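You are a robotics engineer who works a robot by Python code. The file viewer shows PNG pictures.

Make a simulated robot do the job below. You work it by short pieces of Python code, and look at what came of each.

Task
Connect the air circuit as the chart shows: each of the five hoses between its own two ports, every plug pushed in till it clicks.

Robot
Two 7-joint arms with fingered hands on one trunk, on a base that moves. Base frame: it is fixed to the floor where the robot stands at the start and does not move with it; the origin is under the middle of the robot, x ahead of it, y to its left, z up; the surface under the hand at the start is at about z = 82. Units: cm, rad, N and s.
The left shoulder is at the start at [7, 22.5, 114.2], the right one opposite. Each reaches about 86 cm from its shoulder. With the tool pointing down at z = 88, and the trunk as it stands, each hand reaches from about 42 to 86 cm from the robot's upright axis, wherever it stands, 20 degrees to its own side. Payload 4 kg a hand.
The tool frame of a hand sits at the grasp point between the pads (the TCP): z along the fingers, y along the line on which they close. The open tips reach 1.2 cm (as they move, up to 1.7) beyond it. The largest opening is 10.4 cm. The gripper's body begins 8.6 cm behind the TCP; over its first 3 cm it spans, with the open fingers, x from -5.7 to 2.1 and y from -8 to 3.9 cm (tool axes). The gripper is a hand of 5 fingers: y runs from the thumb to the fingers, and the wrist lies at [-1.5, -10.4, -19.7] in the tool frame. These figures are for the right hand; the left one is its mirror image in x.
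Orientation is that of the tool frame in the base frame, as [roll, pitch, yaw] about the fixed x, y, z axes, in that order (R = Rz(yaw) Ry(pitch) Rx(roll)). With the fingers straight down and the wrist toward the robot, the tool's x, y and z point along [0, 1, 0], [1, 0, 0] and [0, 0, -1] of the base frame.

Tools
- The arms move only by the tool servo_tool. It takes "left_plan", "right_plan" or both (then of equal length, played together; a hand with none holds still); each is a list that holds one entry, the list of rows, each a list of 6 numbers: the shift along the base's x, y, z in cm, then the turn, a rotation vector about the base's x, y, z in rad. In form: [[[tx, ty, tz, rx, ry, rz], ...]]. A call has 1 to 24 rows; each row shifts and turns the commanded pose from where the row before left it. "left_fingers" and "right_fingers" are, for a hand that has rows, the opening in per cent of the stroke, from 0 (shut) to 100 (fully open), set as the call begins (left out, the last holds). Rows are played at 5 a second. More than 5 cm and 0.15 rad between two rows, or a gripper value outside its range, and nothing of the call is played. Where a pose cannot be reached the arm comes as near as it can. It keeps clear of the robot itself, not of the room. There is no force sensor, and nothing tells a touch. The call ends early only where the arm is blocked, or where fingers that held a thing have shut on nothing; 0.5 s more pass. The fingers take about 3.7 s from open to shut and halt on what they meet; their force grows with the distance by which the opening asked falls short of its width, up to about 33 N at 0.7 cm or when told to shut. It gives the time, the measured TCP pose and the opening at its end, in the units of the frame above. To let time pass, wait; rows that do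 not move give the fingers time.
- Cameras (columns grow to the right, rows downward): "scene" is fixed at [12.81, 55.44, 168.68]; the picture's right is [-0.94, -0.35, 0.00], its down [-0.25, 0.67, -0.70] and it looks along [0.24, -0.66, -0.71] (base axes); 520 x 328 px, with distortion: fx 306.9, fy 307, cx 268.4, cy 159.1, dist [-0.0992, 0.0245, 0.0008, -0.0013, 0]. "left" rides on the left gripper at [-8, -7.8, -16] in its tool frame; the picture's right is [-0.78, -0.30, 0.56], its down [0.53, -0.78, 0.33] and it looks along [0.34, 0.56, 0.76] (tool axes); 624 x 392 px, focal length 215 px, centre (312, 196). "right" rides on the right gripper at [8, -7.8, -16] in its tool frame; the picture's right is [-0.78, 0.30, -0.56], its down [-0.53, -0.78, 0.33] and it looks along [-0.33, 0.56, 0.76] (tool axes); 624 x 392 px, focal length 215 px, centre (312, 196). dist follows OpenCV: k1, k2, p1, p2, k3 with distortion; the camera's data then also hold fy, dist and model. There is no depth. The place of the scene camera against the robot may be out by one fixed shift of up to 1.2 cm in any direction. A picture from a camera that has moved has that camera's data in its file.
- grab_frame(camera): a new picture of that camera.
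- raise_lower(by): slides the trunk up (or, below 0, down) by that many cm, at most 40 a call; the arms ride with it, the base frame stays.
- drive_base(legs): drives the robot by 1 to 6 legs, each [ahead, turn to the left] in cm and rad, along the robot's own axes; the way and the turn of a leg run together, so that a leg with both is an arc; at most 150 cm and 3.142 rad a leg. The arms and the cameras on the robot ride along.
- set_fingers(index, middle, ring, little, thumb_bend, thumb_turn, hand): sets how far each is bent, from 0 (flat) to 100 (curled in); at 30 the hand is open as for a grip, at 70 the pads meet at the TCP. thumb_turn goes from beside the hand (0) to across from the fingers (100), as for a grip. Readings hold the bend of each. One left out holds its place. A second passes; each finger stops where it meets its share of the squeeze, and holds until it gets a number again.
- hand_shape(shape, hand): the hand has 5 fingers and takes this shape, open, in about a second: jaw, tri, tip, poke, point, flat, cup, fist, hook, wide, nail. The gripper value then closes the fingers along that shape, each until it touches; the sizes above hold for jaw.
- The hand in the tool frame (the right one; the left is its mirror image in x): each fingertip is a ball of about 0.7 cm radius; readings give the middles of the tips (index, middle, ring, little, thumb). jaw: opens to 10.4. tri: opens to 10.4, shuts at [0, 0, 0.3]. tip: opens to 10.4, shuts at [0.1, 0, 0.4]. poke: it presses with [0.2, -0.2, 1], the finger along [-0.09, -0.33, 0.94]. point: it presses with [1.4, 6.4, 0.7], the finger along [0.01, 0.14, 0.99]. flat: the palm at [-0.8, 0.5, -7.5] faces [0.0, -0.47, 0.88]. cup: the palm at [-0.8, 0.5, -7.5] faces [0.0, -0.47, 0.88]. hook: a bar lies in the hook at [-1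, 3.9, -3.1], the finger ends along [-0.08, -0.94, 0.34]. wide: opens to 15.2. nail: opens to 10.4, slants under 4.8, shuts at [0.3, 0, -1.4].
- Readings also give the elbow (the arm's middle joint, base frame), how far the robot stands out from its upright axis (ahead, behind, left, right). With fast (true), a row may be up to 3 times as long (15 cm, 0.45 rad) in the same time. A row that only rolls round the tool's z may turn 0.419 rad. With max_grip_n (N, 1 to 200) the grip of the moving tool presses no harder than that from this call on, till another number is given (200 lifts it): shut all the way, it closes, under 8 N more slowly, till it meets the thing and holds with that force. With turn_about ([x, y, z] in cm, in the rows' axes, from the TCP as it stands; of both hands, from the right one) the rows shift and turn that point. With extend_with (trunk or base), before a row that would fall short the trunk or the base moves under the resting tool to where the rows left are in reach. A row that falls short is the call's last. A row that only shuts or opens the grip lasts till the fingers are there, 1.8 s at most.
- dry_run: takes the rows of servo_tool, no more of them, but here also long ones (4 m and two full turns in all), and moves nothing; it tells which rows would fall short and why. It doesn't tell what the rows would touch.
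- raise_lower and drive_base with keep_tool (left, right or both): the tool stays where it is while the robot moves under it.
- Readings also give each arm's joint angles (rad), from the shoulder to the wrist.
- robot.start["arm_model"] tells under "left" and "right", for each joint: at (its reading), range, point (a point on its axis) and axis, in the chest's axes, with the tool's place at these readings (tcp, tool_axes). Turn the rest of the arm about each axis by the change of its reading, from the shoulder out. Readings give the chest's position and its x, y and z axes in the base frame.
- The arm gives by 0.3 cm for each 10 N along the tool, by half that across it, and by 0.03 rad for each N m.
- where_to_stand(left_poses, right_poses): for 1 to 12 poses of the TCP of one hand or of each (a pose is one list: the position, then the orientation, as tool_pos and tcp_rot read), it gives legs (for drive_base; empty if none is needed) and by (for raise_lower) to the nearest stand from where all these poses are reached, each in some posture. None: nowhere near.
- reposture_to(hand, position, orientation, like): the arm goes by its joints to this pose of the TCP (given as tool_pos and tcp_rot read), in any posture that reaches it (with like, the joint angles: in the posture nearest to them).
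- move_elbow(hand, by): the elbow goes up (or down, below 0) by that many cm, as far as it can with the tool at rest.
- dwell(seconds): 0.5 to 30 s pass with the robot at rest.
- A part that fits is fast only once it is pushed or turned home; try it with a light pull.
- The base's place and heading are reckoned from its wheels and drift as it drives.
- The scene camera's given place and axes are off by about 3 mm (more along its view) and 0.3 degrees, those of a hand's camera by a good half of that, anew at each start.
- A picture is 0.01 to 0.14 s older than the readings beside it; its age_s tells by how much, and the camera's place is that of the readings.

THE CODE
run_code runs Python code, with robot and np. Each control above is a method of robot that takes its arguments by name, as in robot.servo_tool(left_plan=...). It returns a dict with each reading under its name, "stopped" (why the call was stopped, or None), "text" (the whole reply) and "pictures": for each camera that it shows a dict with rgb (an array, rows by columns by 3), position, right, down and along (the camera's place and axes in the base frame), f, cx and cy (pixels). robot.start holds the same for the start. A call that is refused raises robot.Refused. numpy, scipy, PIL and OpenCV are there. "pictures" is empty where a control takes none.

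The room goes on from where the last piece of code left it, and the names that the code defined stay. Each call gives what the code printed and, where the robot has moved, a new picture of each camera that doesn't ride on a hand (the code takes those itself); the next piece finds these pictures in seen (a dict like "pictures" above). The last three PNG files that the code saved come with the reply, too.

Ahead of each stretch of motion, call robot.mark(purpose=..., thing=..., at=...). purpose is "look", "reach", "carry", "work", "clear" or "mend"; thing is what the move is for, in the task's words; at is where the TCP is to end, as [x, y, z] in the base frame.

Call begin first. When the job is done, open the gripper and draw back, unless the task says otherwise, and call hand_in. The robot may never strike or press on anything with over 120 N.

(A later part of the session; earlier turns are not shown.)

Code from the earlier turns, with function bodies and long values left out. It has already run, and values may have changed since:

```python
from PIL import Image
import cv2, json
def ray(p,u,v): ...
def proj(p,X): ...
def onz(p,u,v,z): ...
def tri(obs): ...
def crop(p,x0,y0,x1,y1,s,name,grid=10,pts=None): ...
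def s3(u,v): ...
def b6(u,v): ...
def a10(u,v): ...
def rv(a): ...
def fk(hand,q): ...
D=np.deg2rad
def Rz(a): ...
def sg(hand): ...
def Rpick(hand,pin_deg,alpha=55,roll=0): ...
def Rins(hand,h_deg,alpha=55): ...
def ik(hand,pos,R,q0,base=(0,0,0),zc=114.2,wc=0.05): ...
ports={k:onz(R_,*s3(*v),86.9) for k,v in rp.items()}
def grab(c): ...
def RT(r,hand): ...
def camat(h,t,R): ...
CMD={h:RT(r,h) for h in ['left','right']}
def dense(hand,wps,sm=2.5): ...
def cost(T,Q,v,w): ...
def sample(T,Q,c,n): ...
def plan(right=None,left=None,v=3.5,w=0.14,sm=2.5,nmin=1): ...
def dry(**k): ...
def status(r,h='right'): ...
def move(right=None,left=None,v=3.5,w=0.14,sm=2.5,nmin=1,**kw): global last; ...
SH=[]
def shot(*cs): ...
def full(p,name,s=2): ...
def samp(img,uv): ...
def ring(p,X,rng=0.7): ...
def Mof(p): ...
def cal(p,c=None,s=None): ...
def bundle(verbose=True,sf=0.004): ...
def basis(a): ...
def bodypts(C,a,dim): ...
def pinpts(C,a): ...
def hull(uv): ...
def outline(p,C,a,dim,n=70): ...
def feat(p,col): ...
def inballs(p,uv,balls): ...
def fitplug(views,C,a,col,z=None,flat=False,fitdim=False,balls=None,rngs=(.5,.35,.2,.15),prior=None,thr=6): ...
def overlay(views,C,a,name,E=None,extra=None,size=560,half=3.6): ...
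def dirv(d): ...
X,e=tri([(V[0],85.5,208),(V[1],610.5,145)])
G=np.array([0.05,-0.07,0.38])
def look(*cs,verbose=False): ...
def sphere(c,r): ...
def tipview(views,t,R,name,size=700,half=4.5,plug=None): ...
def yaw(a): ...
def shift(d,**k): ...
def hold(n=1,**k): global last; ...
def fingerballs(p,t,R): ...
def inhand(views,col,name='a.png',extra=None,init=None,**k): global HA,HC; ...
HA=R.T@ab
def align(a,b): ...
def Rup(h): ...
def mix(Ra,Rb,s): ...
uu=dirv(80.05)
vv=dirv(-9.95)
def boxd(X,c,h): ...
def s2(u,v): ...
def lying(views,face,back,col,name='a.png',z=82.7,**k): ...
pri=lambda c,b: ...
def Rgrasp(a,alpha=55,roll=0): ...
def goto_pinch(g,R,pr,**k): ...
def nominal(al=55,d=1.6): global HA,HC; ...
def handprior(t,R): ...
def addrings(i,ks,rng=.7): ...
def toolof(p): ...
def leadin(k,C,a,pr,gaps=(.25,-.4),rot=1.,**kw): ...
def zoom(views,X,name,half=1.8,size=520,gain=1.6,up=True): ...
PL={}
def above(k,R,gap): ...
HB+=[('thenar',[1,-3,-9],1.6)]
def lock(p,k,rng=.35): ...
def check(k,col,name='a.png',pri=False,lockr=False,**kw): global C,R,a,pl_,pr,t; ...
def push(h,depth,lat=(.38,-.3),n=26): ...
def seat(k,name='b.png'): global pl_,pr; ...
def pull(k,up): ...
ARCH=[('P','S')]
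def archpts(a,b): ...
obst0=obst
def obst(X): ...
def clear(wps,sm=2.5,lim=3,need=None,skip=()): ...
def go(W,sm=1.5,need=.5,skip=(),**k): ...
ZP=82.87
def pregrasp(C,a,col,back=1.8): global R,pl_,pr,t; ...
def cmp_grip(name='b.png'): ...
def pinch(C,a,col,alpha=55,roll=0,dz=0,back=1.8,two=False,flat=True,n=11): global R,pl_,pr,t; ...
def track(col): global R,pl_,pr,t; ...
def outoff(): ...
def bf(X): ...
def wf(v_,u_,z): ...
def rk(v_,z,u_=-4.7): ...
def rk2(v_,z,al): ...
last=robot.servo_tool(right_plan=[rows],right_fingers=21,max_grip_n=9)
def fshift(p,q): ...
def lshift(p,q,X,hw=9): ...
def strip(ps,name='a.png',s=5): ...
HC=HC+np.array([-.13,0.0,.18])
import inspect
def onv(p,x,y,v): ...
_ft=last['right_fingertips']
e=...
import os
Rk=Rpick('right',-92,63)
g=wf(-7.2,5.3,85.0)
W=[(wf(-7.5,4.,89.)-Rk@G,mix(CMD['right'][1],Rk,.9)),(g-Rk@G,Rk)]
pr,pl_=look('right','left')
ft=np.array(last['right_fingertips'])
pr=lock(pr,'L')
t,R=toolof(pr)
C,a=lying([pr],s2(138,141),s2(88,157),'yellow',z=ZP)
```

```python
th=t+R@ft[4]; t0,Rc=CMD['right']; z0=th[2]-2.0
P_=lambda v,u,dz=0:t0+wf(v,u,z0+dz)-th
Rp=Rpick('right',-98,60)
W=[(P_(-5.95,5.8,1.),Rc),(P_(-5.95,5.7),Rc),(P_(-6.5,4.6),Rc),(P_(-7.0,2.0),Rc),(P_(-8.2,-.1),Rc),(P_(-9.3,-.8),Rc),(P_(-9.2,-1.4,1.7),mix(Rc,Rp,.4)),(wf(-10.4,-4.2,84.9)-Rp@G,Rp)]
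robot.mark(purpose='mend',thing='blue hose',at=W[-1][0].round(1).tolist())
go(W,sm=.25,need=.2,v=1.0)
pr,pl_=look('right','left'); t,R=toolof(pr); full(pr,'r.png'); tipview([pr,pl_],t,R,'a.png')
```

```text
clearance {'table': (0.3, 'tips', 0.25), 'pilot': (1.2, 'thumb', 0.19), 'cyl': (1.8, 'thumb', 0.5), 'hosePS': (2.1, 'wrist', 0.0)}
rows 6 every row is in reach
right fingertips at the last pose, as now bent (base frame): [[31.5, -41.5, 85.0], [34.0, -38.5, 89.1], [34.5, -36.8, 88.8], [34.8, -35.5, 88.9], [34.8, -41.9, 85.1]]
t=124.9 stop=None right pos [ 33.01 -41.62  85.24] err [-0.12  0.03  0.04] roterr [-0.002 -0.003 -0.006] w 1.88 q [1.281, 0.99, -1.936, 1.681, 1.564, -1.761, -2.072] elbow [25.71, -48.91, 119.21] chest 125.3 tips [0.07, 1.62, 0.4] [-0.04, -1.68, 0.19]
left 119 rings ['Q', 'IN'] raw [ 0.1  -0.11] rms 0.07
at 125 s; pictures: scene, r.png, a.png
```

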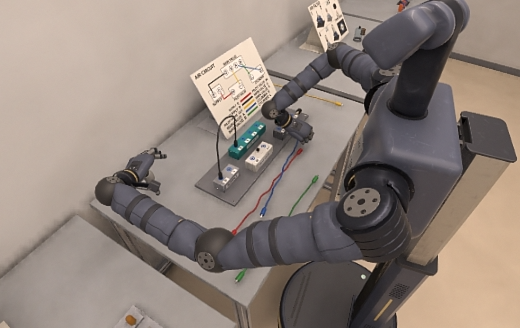

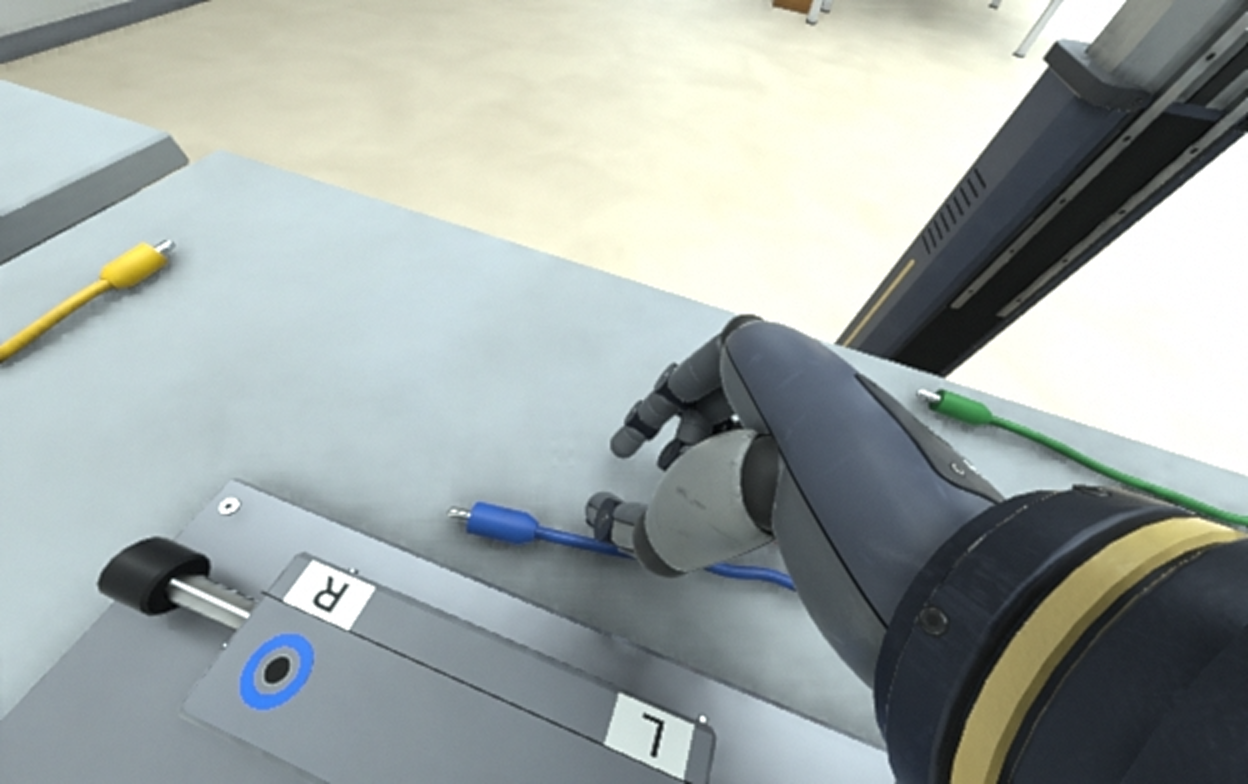

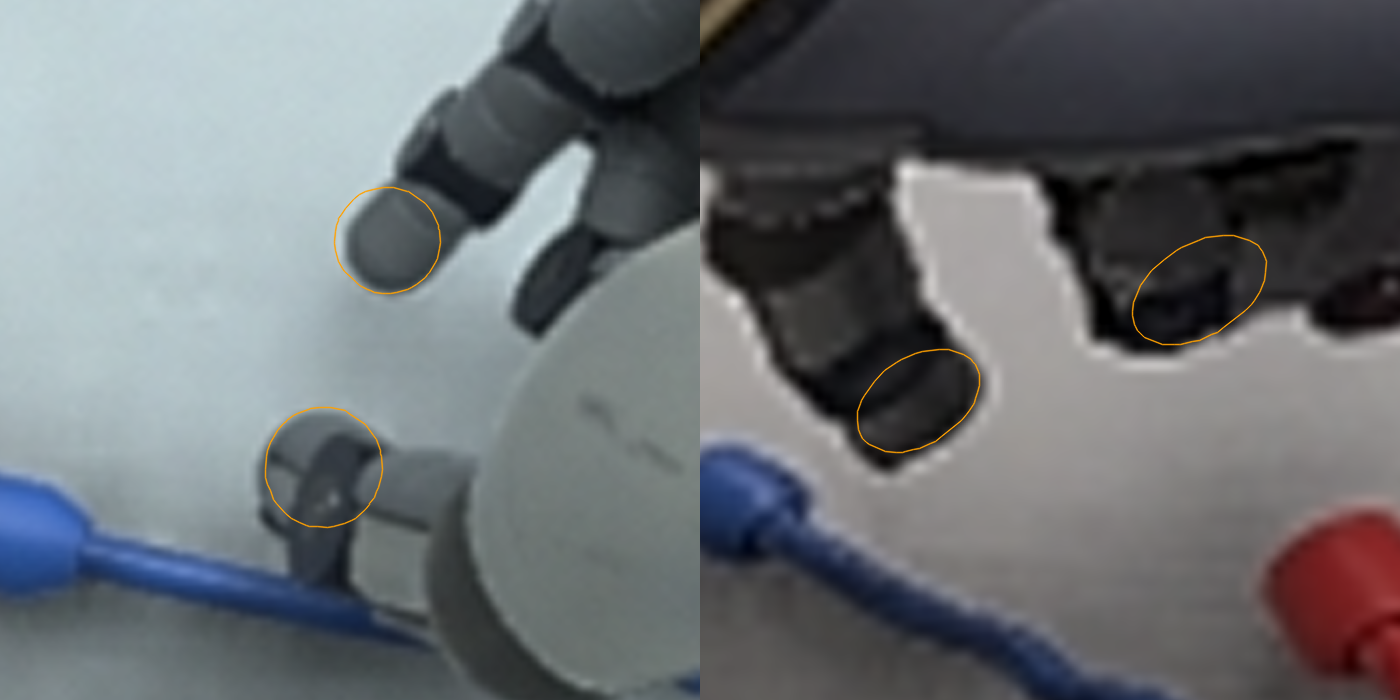

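```python
pr=lock(pr,'R'); t,R=toolof(pr)
C,a=lying([pr],s2(470,518),s2(535,531),'blue',z=ZP); print(bf(C),bf(C-1.5*a))
C2,a2,E=fitplug([pr,pl_],C,a,'blue'); print(bf(C2)); overlay([pr,pl_],C2,a2,'a.png',E)
for q in [(232,478),(300,512),(500,608),(180,528)]: print('edge',bf(onz(pr,*s2(*q),83.0)).round(2))
p0=cal(SH[113])
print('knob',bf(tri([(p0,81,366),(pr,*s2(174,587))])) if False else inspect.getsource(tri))
```

```text
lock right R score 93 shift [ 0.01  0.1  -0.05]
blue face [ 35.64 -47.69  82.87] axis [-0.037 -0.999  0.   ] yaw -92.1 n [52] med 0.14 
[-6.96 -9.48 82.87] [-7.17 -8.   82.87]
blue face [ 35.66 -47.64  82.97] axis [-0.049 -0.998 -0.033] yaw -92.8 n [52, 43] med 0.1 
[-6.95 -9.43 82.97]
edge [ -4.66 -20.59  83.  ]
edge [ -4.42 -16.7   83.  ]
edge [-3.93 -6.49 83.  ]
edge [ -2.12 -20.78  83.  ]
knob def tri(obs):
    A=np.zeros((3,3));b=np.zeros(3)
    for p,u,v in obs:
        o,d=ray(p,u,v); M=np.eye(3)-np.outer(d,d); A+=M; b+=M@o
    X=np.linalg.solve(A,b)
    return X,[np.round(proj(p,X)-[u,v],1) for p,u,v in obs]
at 125 s; pictures: a.png
```

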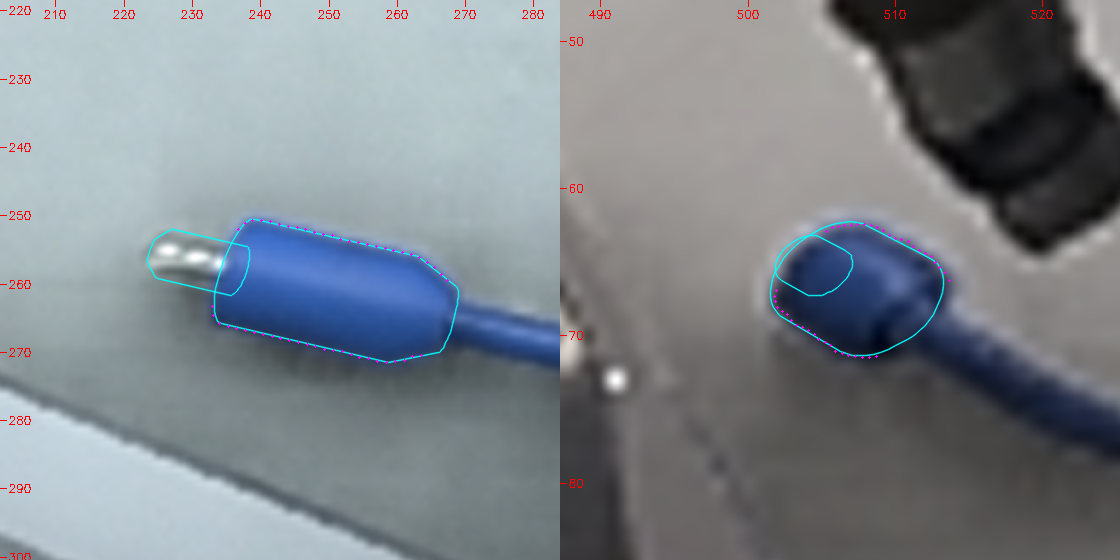

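```python
Rp=Rgrasp(a,59,2); g=C-1.5*a-.08*vv
robot.mark(purpose='reach',thing='blue hose plug',at=(g-Rp@G+[0,0,.2]).round(1).tolist())
off=CMD['right'][0]-t
W=[(g+[0,0,2.]-Rp@G+off,Rp),(g+[0,0,1.35]-Rp@G+off,Rp)]
clear(W+[(g+[0,0,.2]-Rp@G,Rp)],sm=.3)
go(W,sm=.3,v=2)
pr,pl_=look('right','left'); pr=lock(pr,'R'); t,R=toolof(pr); ft=np.array(last['right_fingertips'])
C,a,E=fitplug([pr],C,a,'blue',z=ZP,flat=True,balls=[fingerballs(pr,t,R)])
print('pinch',bf(t+R@G),'goal',bf(C-1.5*a),'thumb',bf(t+R@ft[4])); tipview([pr,pl_],t,R,'a.png',plug=(C,a))
X,e=tri([(p0,81,366),(pr,*s2(174,587))]); print('knob',bf(X),e)
```

```text
clearance {'table': (0.3, 'tips', 0.9), 'cyl': (-0.2, 'thumb', 0.9)}
clearance {'table': (1.4, 'tips', 0.89), 'cyl': (-0.1, 'thumb', 0.89)}
Traceback (most recent call last):
  File "code80", line 6, in <module>
    go(W,sm=.3,v=2)
    ~~^^^^^^^^^^^^^
  File "code39", line 19, in go
    clear(W,sm=sm,need=need,skip=skip); o=dry(right=W,sm=sm); assert o['text'].startswith('every'); move(right=W,sm=sm,**k)
    ~~~~~^^^^^^^^^^^^^^^^^^^^^^^^^^^^^
  File "code39", line 17, in clear
    if need is not None: assert all(v[0]>=need or v[2]<.03 or k in skip for k,v in best.items()),'too close'
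                                ~~~^^^^^^^^^^^^^^^^^^^^^^^^^^^^^^^^^^^^^^^^^^^^^^^^^^^^^^^^^^^^^
AssertionError: too close
at 125 s; pictures: none, as the robot has not moved
```

```python
for q in [(303,552),(712,728),(500,632),(183,712)]: print(bf(onz(pr,*s2(*q),87.2)).round(2))
X,e=tri([(p0,81,366),(pr,*s2(174,587))]); print('knob',bf(X),e)
def hbview(ps,t,R,name,half=11,size=800):
    ims=[]
    for p in ps:
        Cc=t+R@np.array([0,0,-3.]); c=proj(p,Cc); dd=Cc-p['position']; hw=half*p['f']*np.linalg.norm(dd)**.5/(dd@p['along'])**1.5; s=size/(2*hw)
        im=cv2.warpAffine(p['rgb'],np.array([[s,0,size/2-s*c[0]],[0,s,size/2-s*c[1]]]),(size,size),flags=cv2.INTER_CUBIC)
        T=lambda uv:np.round((np.atleast_2d(uv)-c)*s+size/2).astype(np.int32)
        for n,cc,r in HB[4:]: cv2.polylines(im,[T(hull(proj(p,sphere(t+R@np.array(cc),r))))],True,(255,160,0),1,cv2.LINE_AA)
        ims.append(im)
    Image.fromarray(np.hstack(ims)).save(name)
hbview([pr,pl_],t,R,'a.png',half=7)
```

```text
[ -3.   -12.73  87.2 ]
[-2.89  1.84 87.2 ]
[-3.07 -5.34 87.2 ]
[  1.65 -12.71  87.2 ]
knob [ -0.58 -17.14  85.28] [array([-0.6,  1.2]), array([ 1.3, -0.4])]
at 125 s; pictures: a.png
```

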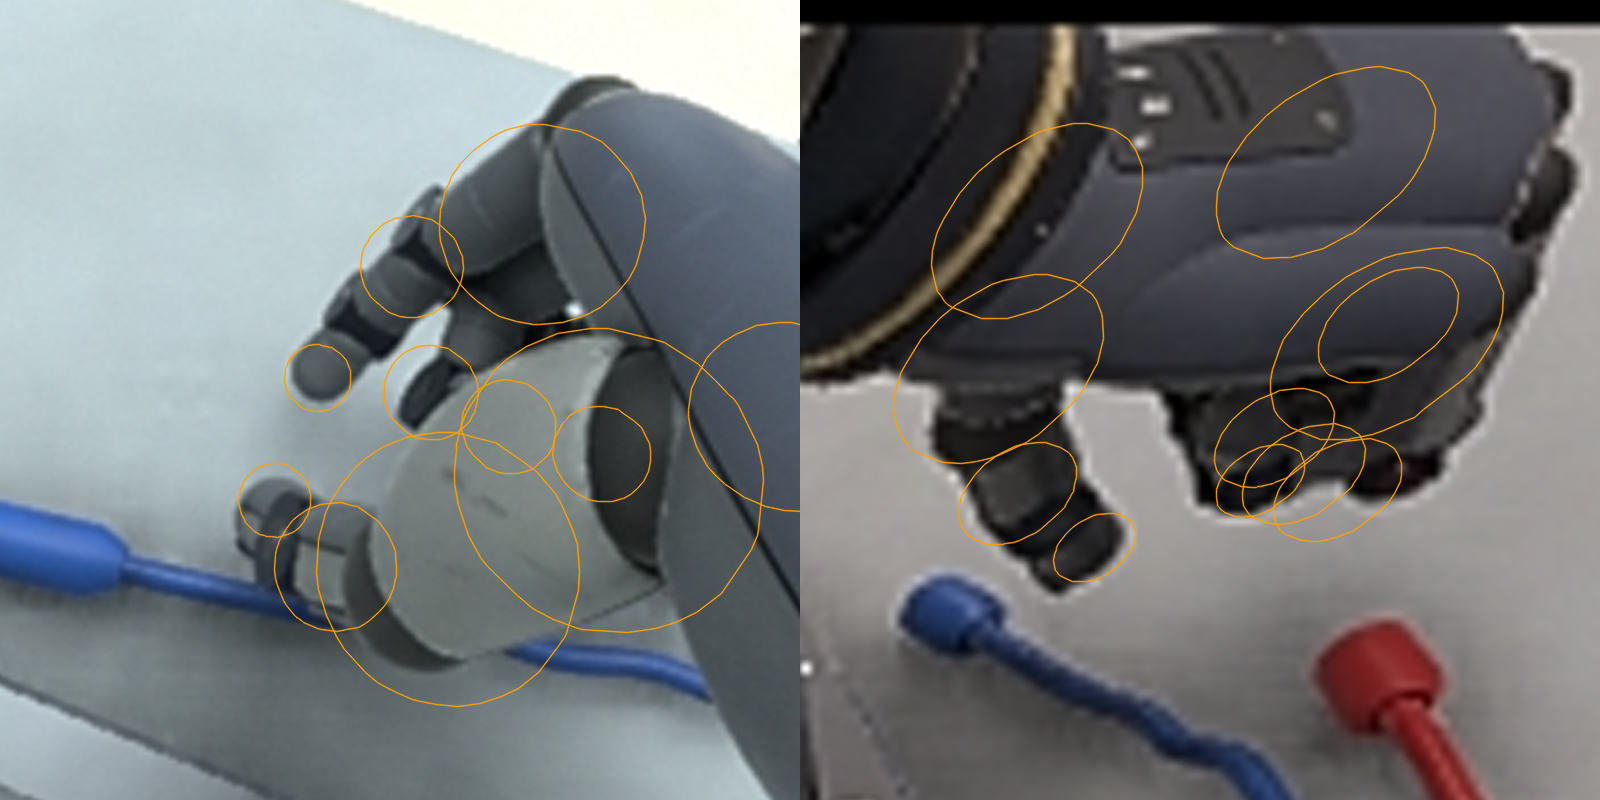

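```python
def segd(X,A,B):
    d=B-A; s=np.clip((X-A)@d/(d@d),0,1); return np.linalg.norm(X-A-s[:,None]*d,axis=1)
def obst(X):
    o=obst0(X); o['table']=X[:,2]-82.2
    for n,a_,b_,hl in (('supply','P','Q',4.6),('main','S','B',9.7),('pilot','IN','OUT',6.3),('cyl','L','R',7.5)):
        c=(ports[a_]+ports[b_])/2-vv*.6; c[2]=84.6; o[n]=boxd(X,c,np.array([2.45,hl,2.6]))
    o['rod']=np.minimum(segd(X,wf(-.6,-13,85.2),wf(-.6,-18,85.2))-.45,segd(X,wf(-.6,-17.8,85.2),wf(-.6,-18.6,85.2))-1.05)
    o['board']=boxd(X,wf(4.3,9.4,82.),np.array([8.9,29.95,1.]))
    for a_,b_ in ARCH: o['hose'+a_+b_]=np.linalg.norm(X[:,None]-archpts(a_,b_)[None],axis=2).min(1)-.4
    for n,Pn in HOSES.items(): o[n]=np.linalg.norm(X[:,None]-Pn[None],axis=2).min(1)-.4
    return o
HOSES={}
Rp=Rgrasp(a,59,4); g=C-1.5*a-.08*vv
off=CMD['right'][0]-t
W=[(g+[0,0,2.]-Rp@G+off,Rp),(g+[0,0,1.35]-Rp@G+off,Rp)]
clear(W+[(g+[0,0,.2]-Rp@G,Rp)],sm=.3)
go(W,sm=.3,v=2)
pr,pl_=look('right','left'); pr=lock(pr,'R'); t,R=toolof(pr); ft=np.array(last['right_fingertips'])
C,a,E=fitplug([pr],C,a,'blue',z=ZP,flat=True,balls=[fingerballs(pr,t,R)])
print('pinch',bf(t+R@G),'goal',bf(C-1.5*a),'thumb',bf(t+R@ft[4])); tipview([pr,pl_],t,R,'a.png',plug=(C,a))
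```

```text
clearance {'table': (0.0, 'tips', 0.9), 'cyl': (-0.2, 'thumb', 0.9), 'board': (0.6, 'tips', 0.9)}
clearance {'table': (1.1, 'tips', 0.89), 'cyl': (0.3, 'thumb', 0.89), 'board': (1.0, 'tips', 0.89)}
Traceback (most recent call last):
  File "code82", line 17, in <module>
    go(W,sm=.3,v=2)
    ~~^^^^^^^^^^^^^
  File "code39", line 19, in go
    clear(W,sm=sm,need=need,skip=skip); o=dry(right=W,sm=sm); assert o['text'].startswith('every'); move(right=W,sm=sm,**k)
    ~~~~~^^^^^^^^^^^^^^^^^^^^^^^^^^^^^
  File "code39", line 17, in clear
    if need is not None: assert all(v[0]>=need or v[2]<.03 or k in skip for k,v in best.items()),'too close'
                                ~~~^^^^^^^^^^^^^^^^^^^^^^^^^^^^^^^^^^^^^^^^^^^^^^^^^^^^^^^^^^^^^
AssertionError: too close
at 125 s; pictures: none, as the robot has not moved
```

```python
Rp=Rgrasp(a,59,-3)
W=[(g+[0,0,2.]-Rp@G+off,Rp),(g+[0,0,1.35]-Rp@G+off,Rp)]
clear(W+[(g+[0,0,.2]-Rp@G,Rp)],sm=.3)
go(W,sm=.3,v=2)
pr,pl_=look('right','left'); pr=lock(pr,'R'); t,R=toolof(pr); ft=np.array(last['right_fingertips'])
C,a,E=fitplug([pr],C,a,'blue',z=ZP,flat=True,balls=[fingerballs(pr,t,R)])
print('pinch',bf(t+R@G),'goal',bf(C-1.5*a),'thumb',bf(t+R@ft[4])); tipview([pr,pl_],t,R,'a.png',plug=(C,a))
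```

```text
clearance {'table': (0.1, 'tips', 0.9), 'cyl': (0.6, 'thumb', 0.9), 'board': (0.6, 'tips', 0.9)}
clearance {'table': (1.1, 'tips', 0.89), 'cyl': (0.6, 'thumb', 0.89), 'board': (1.1, 'tips', 0.89)}
rows 2 every row is in reach
right fingertips at the last pose, as now bent (base frame): [[34.0, -46.2, 84.1], [35.9, -42.9, 88.3], [36.3, -41.1, 88.0], [36.4, -39.8, 88.0], [37.3, -46.3, 84.4]]
t=125.8 stop=None right pos [ 35.63 -46.06  84.45] err [0.1  0.06 0.01] roterr [-0.002 -0.002 -0.004] w 1.89 q [1.285, 1.016, -1.953, 1.613, 1.431, -1.731, -2.225] elbow [25.07, -49.71, 119.36] chest 125.3 tips [0.07, 1.62, 0.4] [-0.04, -1.68, 0.19]
left 121 rings ['Q', 'IN'] raw [ 0.12 -0.05] rms 0.07
lock right R score 82 shift [ 0.01 -0.11  0.04]
blue face [ 35.64 -47.76  82.87] axis [-0.025 -1.     0.   ] yaw -91.4 n [33] med 0.04 
pinch [-7.18 -8.12 84.12] goal [-7.17 -8.07 82.87] thumb [-5.61 -7.73 84.33]
at 126 s; pictures: scene, a.png
```

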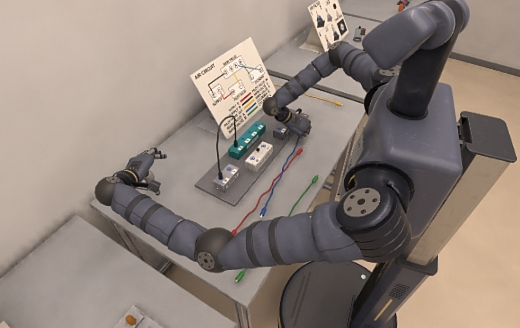

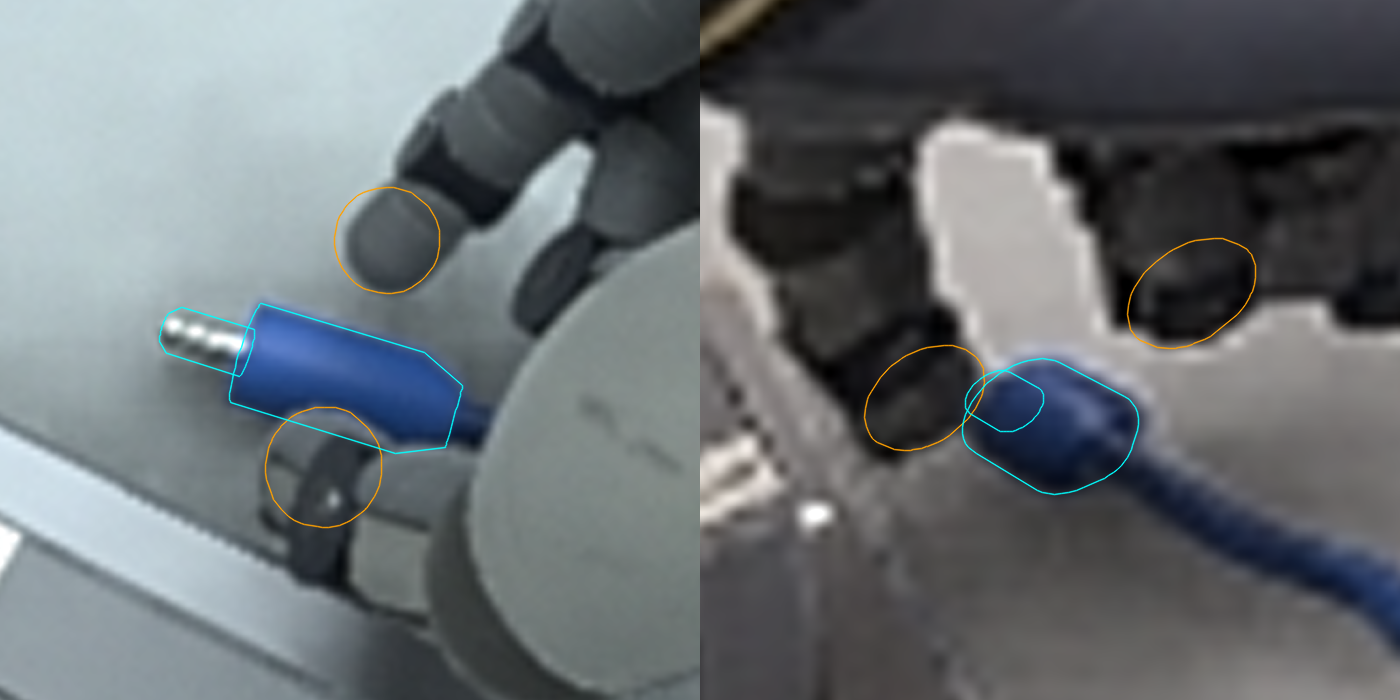

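```python
shift(np.array([0,0,-1.08])-.05*vv+.03*uu,v=.7)
hold(1,right_fingers=0,max_grip_n=11); print(last['right_bend'])
pr,pl_=look('right','left'); pr=lock(pr,'R'); t,R=toolof(pr); print(bf(t+R@G))
nominal(59,1.5); inhand([pr,pl_],'blue','a.png',z=ZP,flat=True); print('e',outoff())
tipview([pr,pl_],t,R,'b.png')
```

```text
t=126.7 stop=None right pos [ 35.64 -46.02  83.49] err [0.15 0.06 0.13] roterr [-0.002 -0.002 -0.004] w 1.89 q [1.262, 0.998, -1.955, 1.588, 1.424, -1.71, -2.227] elbow [25.11, -49.25, 118.69] chest 125.3 tips [0.07, 1.62, 0.4] [-0.04, -1.68, 0.19]
t=127.8 stop=None right pos [ 35.67 -46.02  83.49] err [0.18 0.06 0.13] roterr [-0.002 -0.002 -0.004] w 1.13 q [1.262, 0.998, -1.955, 1.588, 1.424, -1.709, -2.229] elbow [25.11, -49.25, 118.69] chest 125.3 tips [0.27, 1.06, 0.42] [0.02, -1.22, 0.37]
[67.0, 96.0, 98.0, 99.0, 66.0, 100.0]
left 123 rings ['Q', 'IN'] raw [0.1  0.03] rms 0.07
lock right R score 79 shift [ 0.05 -0.11  0.04]
[-7.15 -8.01 83.2 ]
blue face [ 35.68 -47.75  82.87] axis [ 0.03  -1.     0.001] yaw -88.3 n [21, 20] med 0.1 
in tool: face [ 1.2  -0.09  1.46] axis [ 0.852 -0.069  0.519] alpha 58.7 pinch behind face 1.54 off [ 0.16 -0.08 -0.28] | tip [ 35.72 -48.95  82.87]
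e 0.3258732393038554
at 128 s; pictures: scene, a.png, b.png
```

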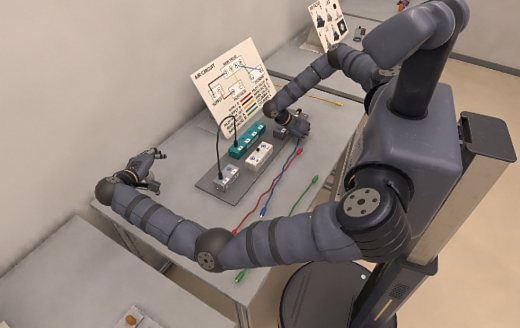

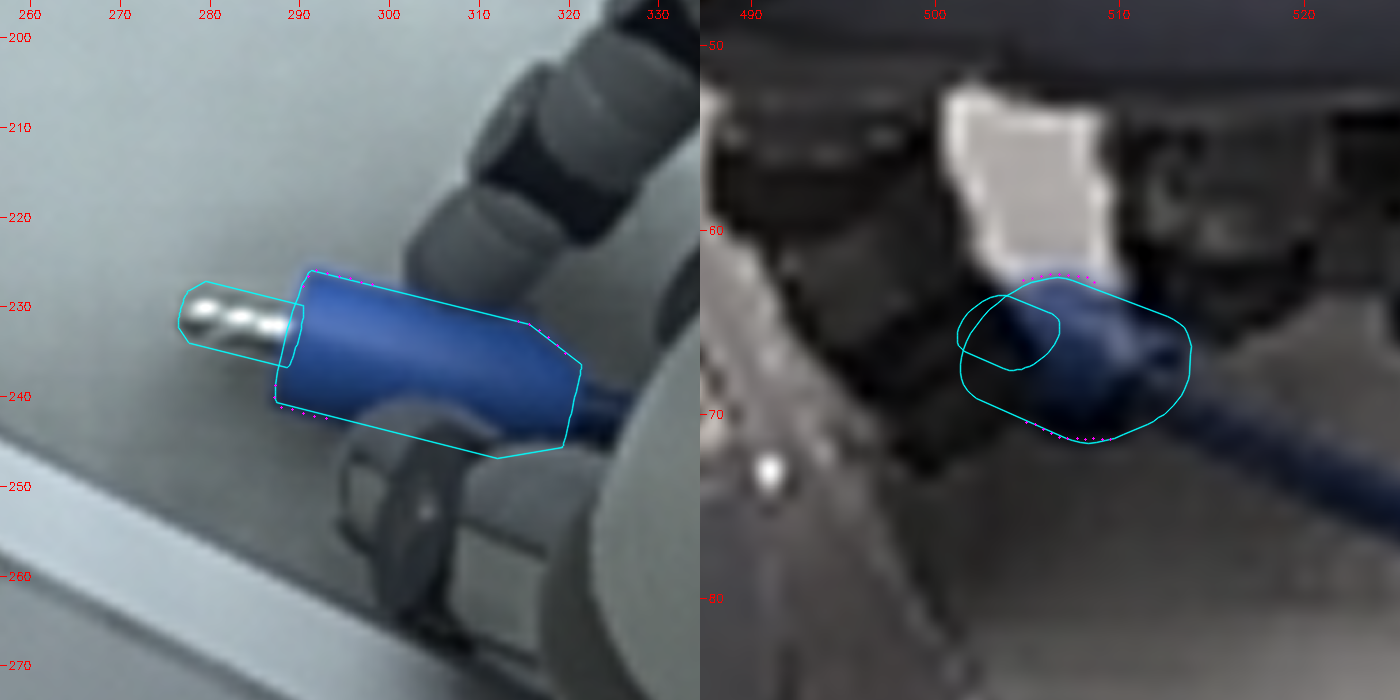

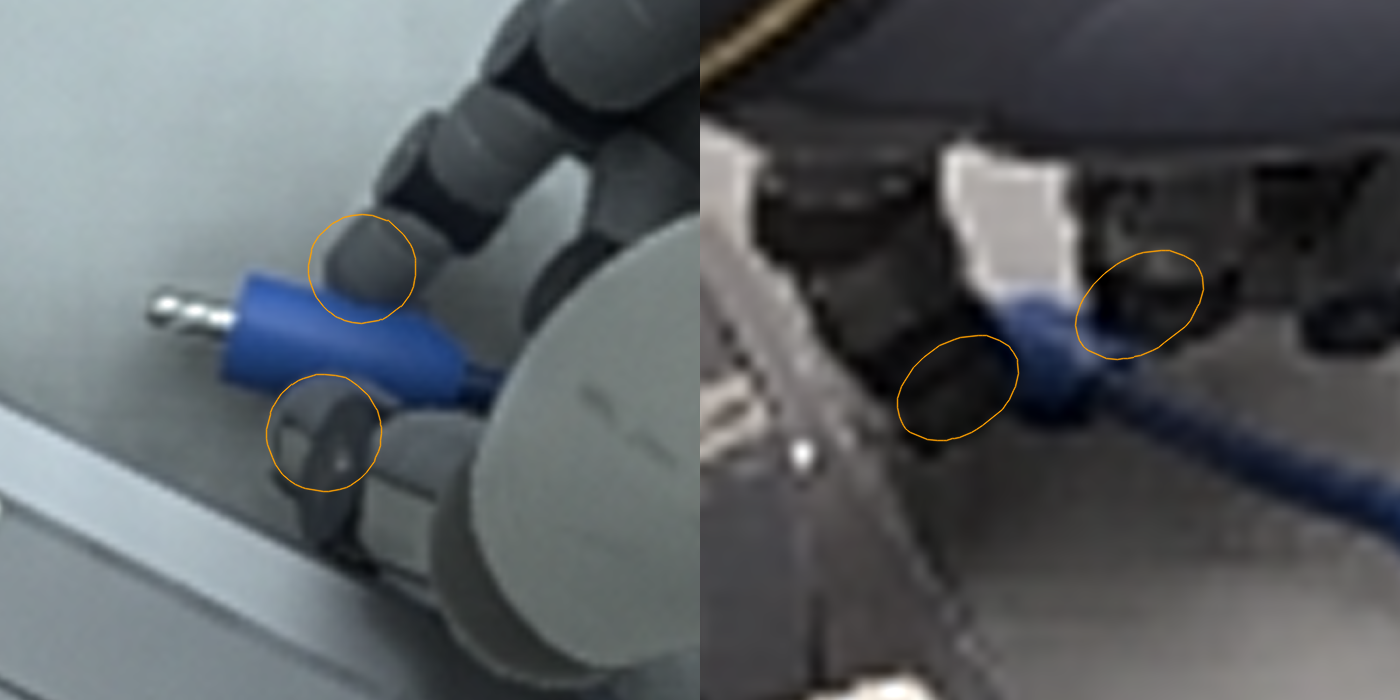

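```python
def poseplug(C,a,roll):
    """tool pose that puts the held plug's face at C with axis a"""
    al=np.degrees(np.arctan2(HA[0],HA[2])); R=Rgrasp(a,al,roll); R=align(R@HA,a)@R; return C-R@HC,R
ap=dirv(-93) if len(inspect.signature(dirv).parameters)==1 else np.array([np.cos(D(-93)),np.sin(D(-93)),0])
Cp=wf(-4.1,-20.57,83.7)+2.25*ap
tp,Rq=poseplug(Cp,ap,-15); t0,Rc=CMD['right']
W=[(t0+[0,0,.9],Rc),(t0+[0,0,1.4]-3*uu,mix(Rc,Rq,.2)),(tp+[0,0,.55]-2.2*vv+.6*uu,Rq),(tp+[0,0,.45],Rq)]
clear(W+[(tp,Rq)],sm=.6); print(ap)
for n,c,r in HB[4:]:
    o=obst((tp+Rq@np.array(c))[None]); k=min(o,key=lambda k:o[k][0]); print(n,c,k,round(o[k][0]-r,2))
```

```text
clearance {'table': (0.0, 'tips', 0.0), 'cyl': (0.5, 'thumb', 0.44), 'rod': (0.5, 'thumb', 0.94), 'board': (0.6, 'tips', 0.94)}
[-0.052 -0.999  0.   ]
palm [1, 1.5, -7] rod 5.96
palm [-4.3, 1, -7.5] cyl 2.27
curl [-1.1, 1, -2.2] board 1.65
curl [-2.7, 1, -2.7] board 1.32
curl [-4.2, 1, -3.7] board 1.46
thumb [0.5, -3.5, -6] rod 2.79
thumb [0, -3, -2.5] rod 0.54
index [0.3, 3, -2.5] table 2.57
tips [0, 1.4, 0.4] board 0.58
tips [0, -1.4, 0.4] board 0.78
thenar [1, -3, -9] cyl 5.73
at 128 s; pictures: none, as the robot has not moved
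```

```python
robot.mark(purpose='carry',thing='blue hose plug',at=tp.round(1).tolist())
go(W,sm=.6,need=.4,v=1.8)
pr,pl_,ps=look('right','left','scene'); pr=lock(pr,'R'); t,R=toolof(pr)
hc,ha=HC.copy(),HA.copy()
def trk(pr,col):
    t,R=toolof(pr); n=np.cross(HA,[0,1,0]); hc=HC.copy()
    pri=lambda c,b:np.array([(R.T@(c-t)-hc)@n/.005]*4+[(R.T@b)@n/.003]*4)
    C,a,E=fitplug([pr],t+R@HC,R@HA,col,balls=[fingerballs(pr,t,R)],prior=pri)
    print('image: face',proj(pr,C).round(2),'was',proj(pr,t+R@HC).round(2),'mid',proj(pr,C-1.5*a).round(2),'was',proj(pr,t+R@(HC-1.5*HA)).round(2)); return C,a
C,a=trk(pr,'blue'); print(bf(C),bf(C-2.25*a))
full(pr,'r.png'); tipview([pr,pl_],t,R,'a.png',plug=(C,a))
```

```text
clearance {'table': (0.0, 'tips', 0.0), 'cyl': (0.5, 'thumb', 0.44), 'rod': (0.9, 'thumb', 0.94), 'board': (0.7, 'tips', 0.0)}
rows 6 every row is in reach
right fingertips at the last pose, as now bent (base frame): [[35.4, -59.7, 84.4], [36.1, -56.0, 89.0], [36.7, -54.2, 88.9], [36.9, -53.0, 88.8], [37.7, -59.8, 85.0]]
t=130.3 stop=None right pos [ 36.46 -59.5   84.88] err [0.07 0.06 0.12] roterr [ 0.002 -0.002  0.002] w 1.13 q [1.302, 1.244, -1.929, 1.459, 1.309, -1.517, -2.457] elbow [18.72, -53.07, 121.56] chest 125.28 tips [0.27, 1.06, 0.42] [0.02, -1.22, 0.37]
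left 125 rings ['Q', 'IN'] raw [-0.19  0.29] rms 0.15
lock right R score 45 shift [ 0.12 -0.05 -0.01]
blue face [ 36.64 -61.35  84.24] axis [-0.044 -0.999  0.001] yaw -92.5 n [21] med 0.08 
image: face [289.29 233.5 ] was [289.45 233.31] mid [304.85 237.27] was [304.97 237.19]
[ -3.62 -22.76  84.24] [ -3.91 -20.53  84.24]
at 130 s; pictures: scene, r.png, a.png
```

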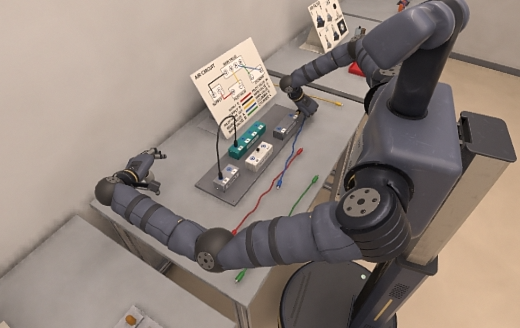

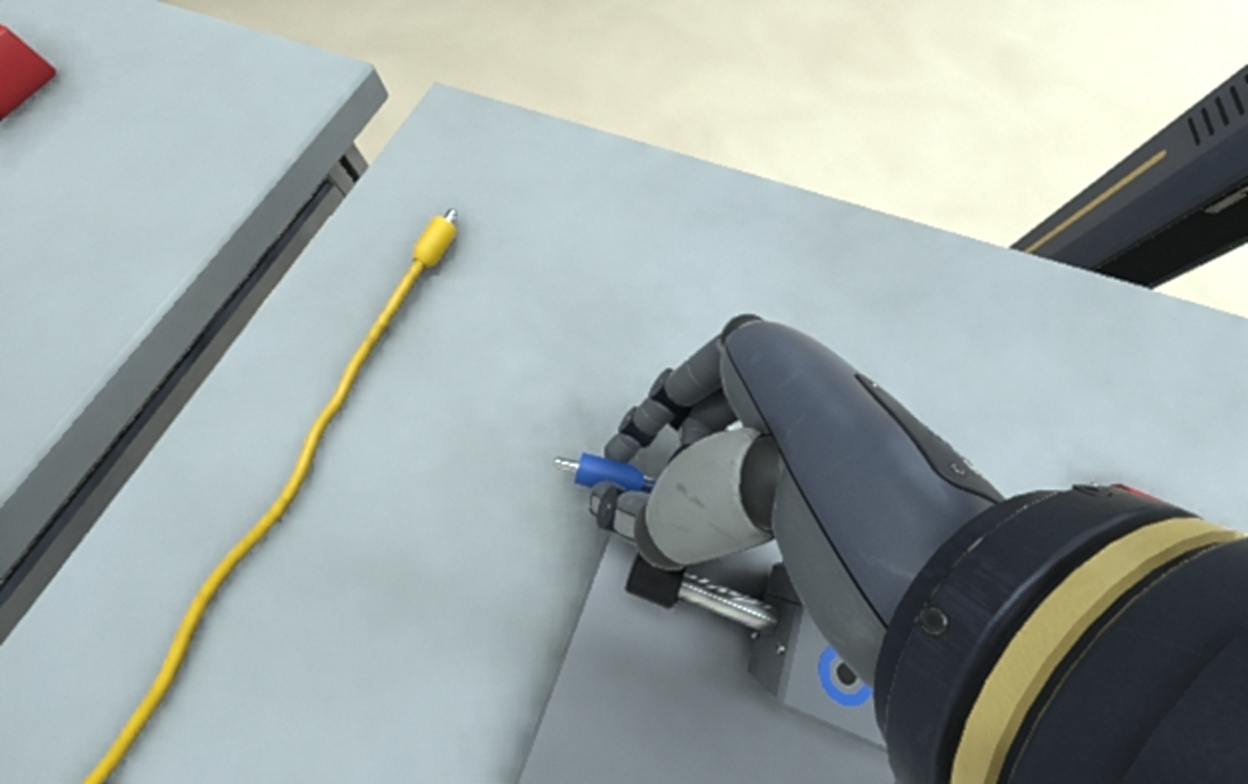

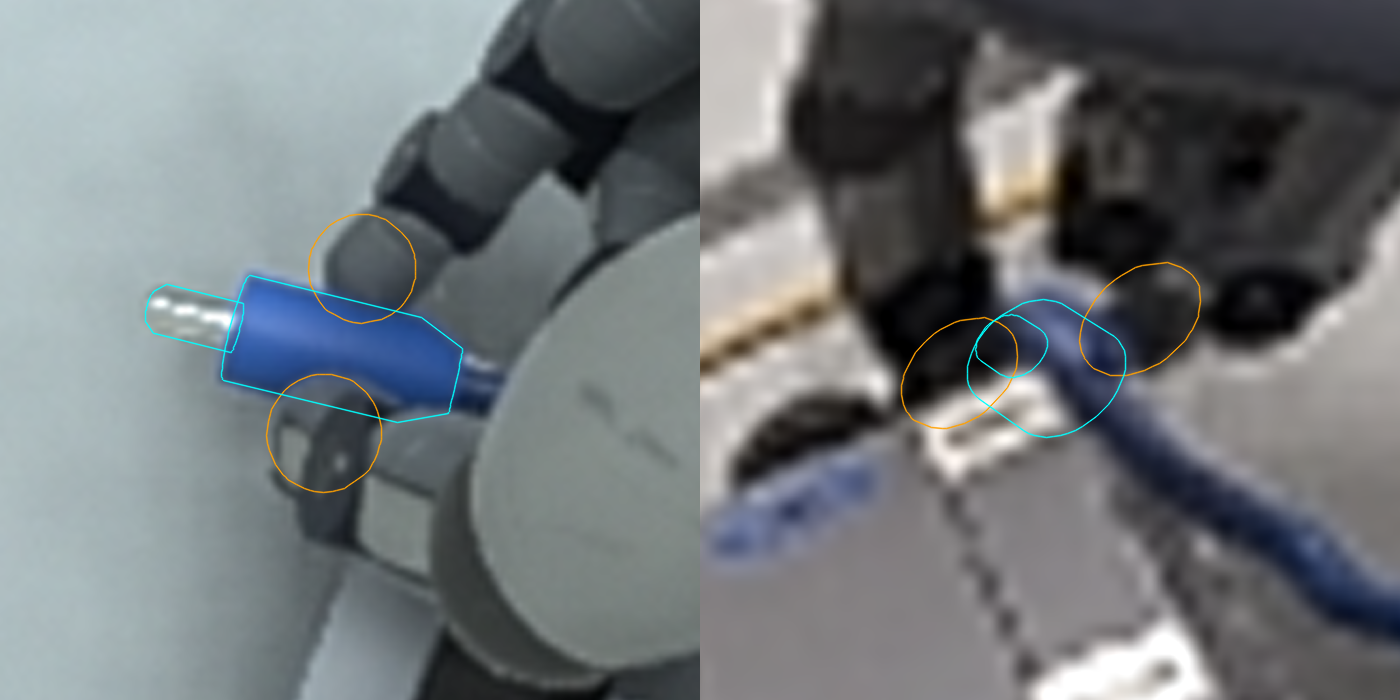

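```python
E_=[bf(onz(pr,*s2(*q),83.0)) for q in [(609,538),(565,658),(521,778)]]; print(np.round(E_,2))
du=E_[0][1]-bf(C-2.2*a)[1]; print(du)
shift(np.array([0,0,-.58])-.1*vv+du*uu,v=.5)
hold(1,right_fingers=17)
pr,pl_=look('right','left'); pr=lock(pr,'R'); t,R=toolof(pr)
C,a=trk(pr,'blue'); print(bf(C),bf(C-2.25*a)); tipview([pr,pl_],t,R,'a.png',plug=(t+R@HC,R@HA))
```

```text
[[ -1.22 -20.34  83.  ]
 [  4.03 -20.31  83.  ]
 [  8.47 -20.29  83.  ]]
0.23999999999999844
t=131.2 stop=None right pos [ 36.5  -59.22  84.22] err [0.17 0.08 0.04] roterr [-0.004 -0.001 -0.001] w 1.16 q [1.29, 1.234, -1.93, 1.456, 1.309, -1.506, -2.443] elbow [19.18, -53.14, 121.06] chest 125.28 tips [0.27, 1.06, 0.42] [0.17, -1.31, 0.31]
t=131.9 stop=None right pos [ 36.47 -59.24  84.12] err [ 0.14  0.06 -0.06] roterr [-0.003  0.     0.002] w 1.54 q [1.286, 1.232, -1.932, 1.454, 1.309, -1.503, -2.445] elbow [19.18, -53.14, 121.06] chest 125.27 tips [0.16, 1.3, 0.37] [0.17, -1.6, 0.32]
left 128 rings ['Q', 'IN', 'OUT'] raw [ 0.2  -0.08] rms 0.08
lock right R score 47 shift [ 0.01 -0.17 -0.08]
blue face [ 36.49 -61.19  83.6 ] axis [-0.05  -0.999  0.001] yaw -92.9 n [26] med 0.16 
image: face [287.91 232.09] was [289.45 233.31] mid [303.38 235.93] was [304.97 237.19]
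[ -3.79 -22.63  83.6 ] [ -4.07 -20.4   83.6 ]
at 132 s; pictures: scene, a.png
```

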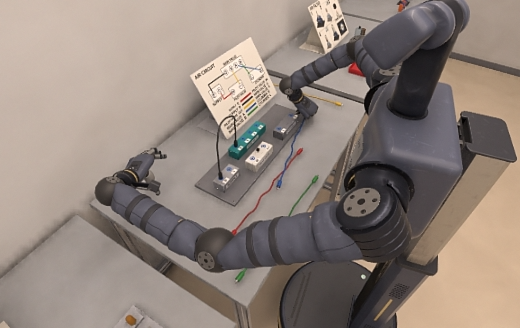

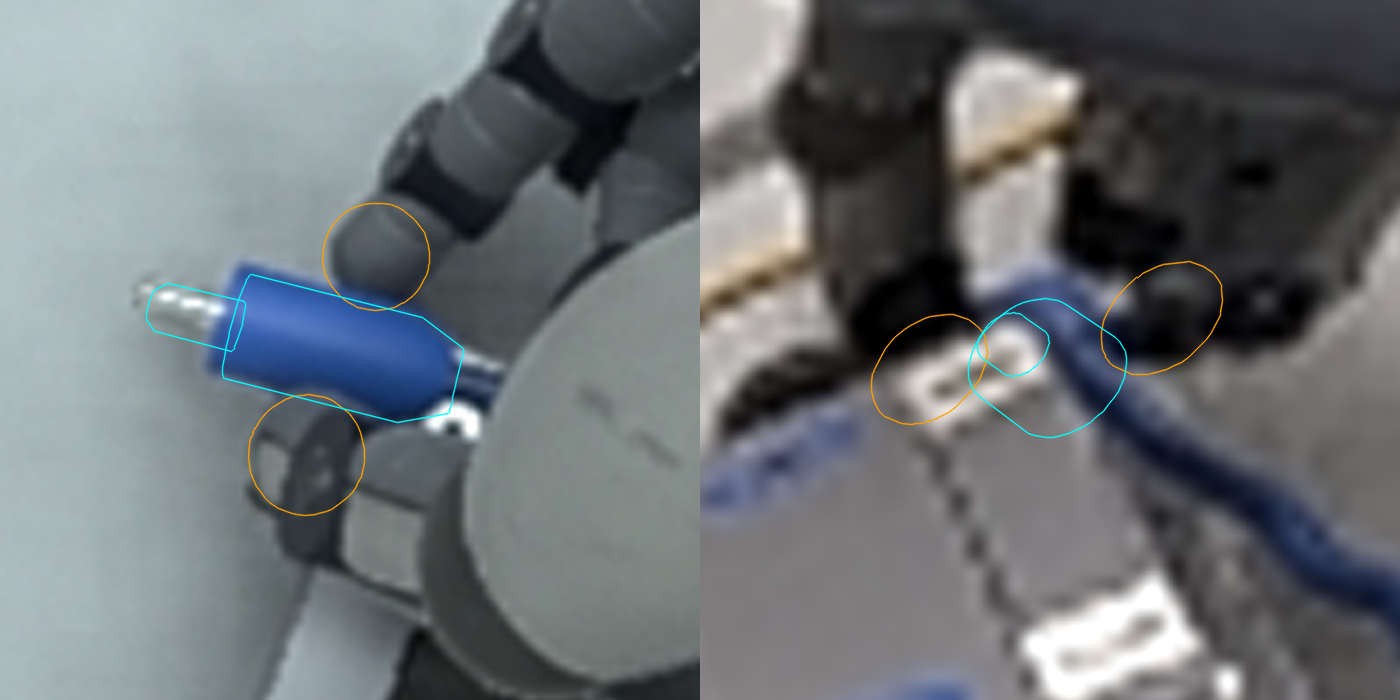

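```python
C,a,E=fitplug([pr],C,a,'blue',z=83.68,flat=True,balls=[fingerballs(pr,t,R)]); print(bf(C),bf(C-2.25*a))
HC=R.T@(C-t);HA=R.T@a; print('e',outoff(),HC.round(2),HA.round(3))
n_=np.cross(HA,[0,1,0]); n_/=np.linalg.norm(n_)
g=C-1.5*a+.17*(R@n_); d=g-(t+R@G); print('move',d.round(2),bf(g))
robot.mark(purpose='reach',thing='blue hose plug',at=(t+d).round(1).tolist())
shift(d+[0,0,-.12],v=.5)
pr,pl_=look('right','left'); pr=lock(pr,'R'); t,R=toolof(pr); print('pinch',bf(t+R@G))
C1,a1,E=fitplug([pr],C,a,'blue',z=83.68,flat=True,balls=[fingerballs(pr,t,R)]); print(bf(C1))
tipview([pr,pl_],t,R,'a.png',plug=(C,a))
```

```text
blue face [ 36.5  -61.18  83.68] axis [-0.055 -0.998 -0.   ] yaw -93.2 n [26] med 0.12 
[ -3.78 -22.62  83.68] [ -4.05 -20.38  83.68]
e 0.2541909846333803 [ 1.38 -0.05  1.49] [ 0.853 -0.065  0.518]
move [-0.03 -0.21 -0.44] [ -3.92 -21.12  83.52]
t=132.8 stop=None right pos [ 36.37 -59.24  83.65] err [0.07 0.27 0.03] roterr [-0.003  0.     0.002] w 1.71 q [1.276, 1.225, -1.932, 1.442, 1.311, -1.491, -2.449] elbow [18.97, -53.1, 121.18] chest 125.28 tips [0.11, 1.51, 0.42] [0.1, -1.62, 0.31]
left 130 rings ['Q', 'IN', 'OUT'] raw [ 0.09 -0.05] rms 0.09
lock right R score 39 shift [-0.21 -0.08 -0.08]
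pinch [ -3.97 -21.09  83.43]
blue face [ 36.26 -61.13  83.68] axis [-0.046 -0.999 -0.   ] yaw -92.6 n [40] med 0.22 
[ -4.03 -22.61  83.68]
at 133 s; pictures: scene, a.png
```

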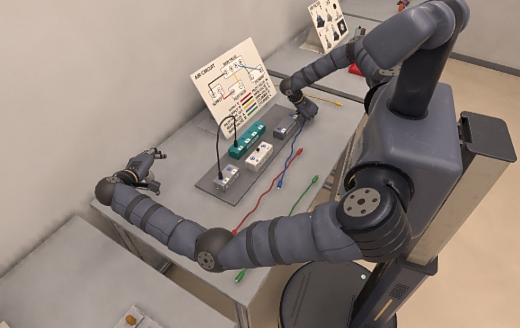

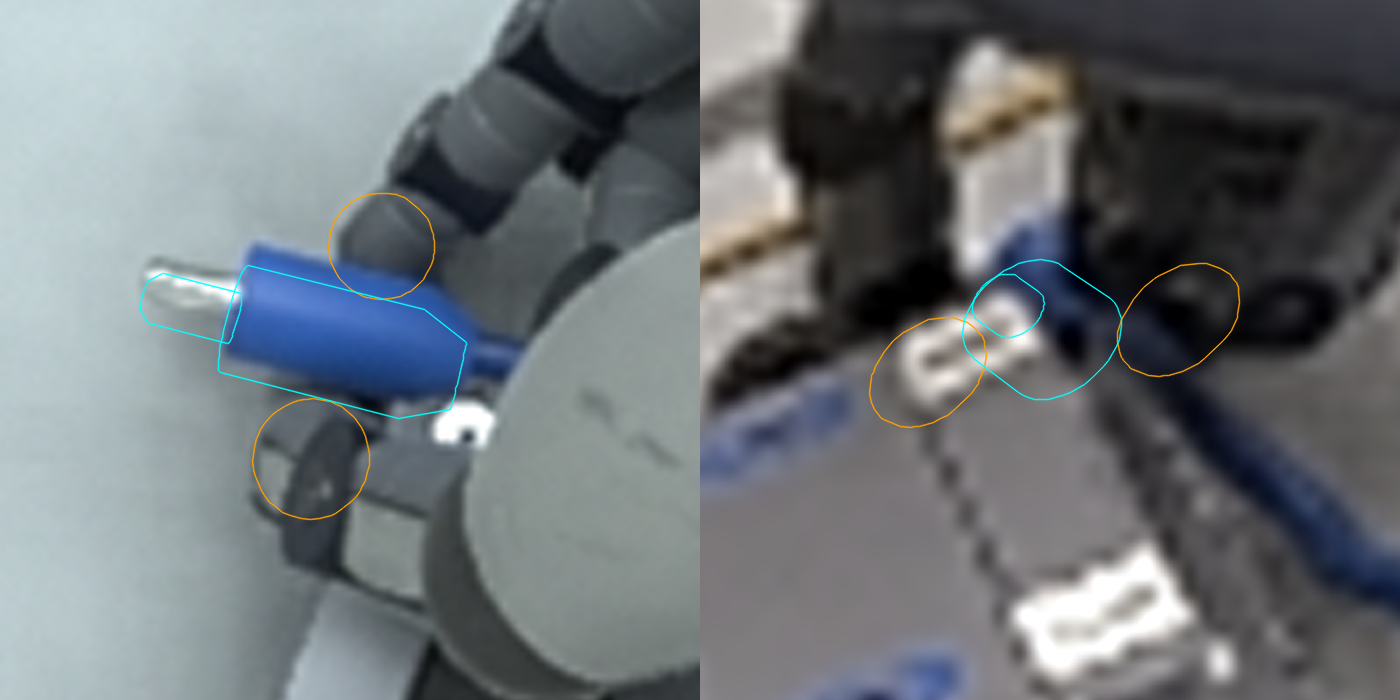

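```python
hold(1,right_fingers=0,max_grip_n=12); print(last['right_bend'])
pr,pl_=look('right','left'); t,R=toolof(pr); print('pinch',bf(t+R@G))
HC=R.T@(C1-t);HA=R.T@a1
C,a,t,R=inhand([pr],'blue','a.png',prior=lambda c,b:np.array([((R.T@(c-1.5*b-t))[1]+.02)/.05]*4),flat=True); print('e',outoff(),bf(C))
C,a,E=fitplug([pr],C,a,'blue',z=83.68,flat=True,balls=[fingerballs(pr,t,R)]); print(R.T@(C-1.5*a-t))
def cmp_grip(name='b.png',ids=(48,108)):
    Image.fromarray(np.hstack([cv2.resize((255*(p['rgb'][195:275,265:340]/255.)**.7).astype(np.uint8),None,fx=7,fy=7,interpolation=cv2.INTER_CUBIC) for p in [SH[i] for i in ids]+[pr]])).save(name)
cmp_grip()
```

```text
t=134.2 stop=None right pos [ 36.38 -59.29  83.67] err [0.08 0.22 0.05] roterr [-0.003  0.     0.002] w 0.67 q [1.276, 1.227, -1.932, 1.44, 1.311, -1.491, -2.45] elbow [19.16, -52.96, 120.67] chest 125.28 tips [0.24, 0.6, 0.34] [0.06, -0.65, 0.18]
[71.0, 97.0, 99.0, 100.0, 68.0, 100.0]
left 132 rings ['Q', 'IN', 'OUT'] raw [ 0.12 -0.06] rms 0.09
pinch [ -3.77 -21.02  83.52]
blue face [ 36.41 -61.37  84.  ] axis [-0.107 -0.994 -0.   ] yaw -96.2 n [8] med 0.07 
in tool: face [ 1.86 -0.04  0.86] axis [ 0.862 -0.014  0.507] alpha 59.5 pinch behind face 1.8 off [-0.26 -0.05  0.44] | tip [ 36.28 -62.57  84.  ]
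e -0.5067576601020721 [ -3.83 -22.83  84.  ]
blue face [ 36.35 -61.37  83.68] axis [-0.103 -0.995  0.   ] yaw -95.9 n [7] med 0.0 
[0.422 0.13  0.345]
at 134 s; pictures: scene, a.png, b.png
```

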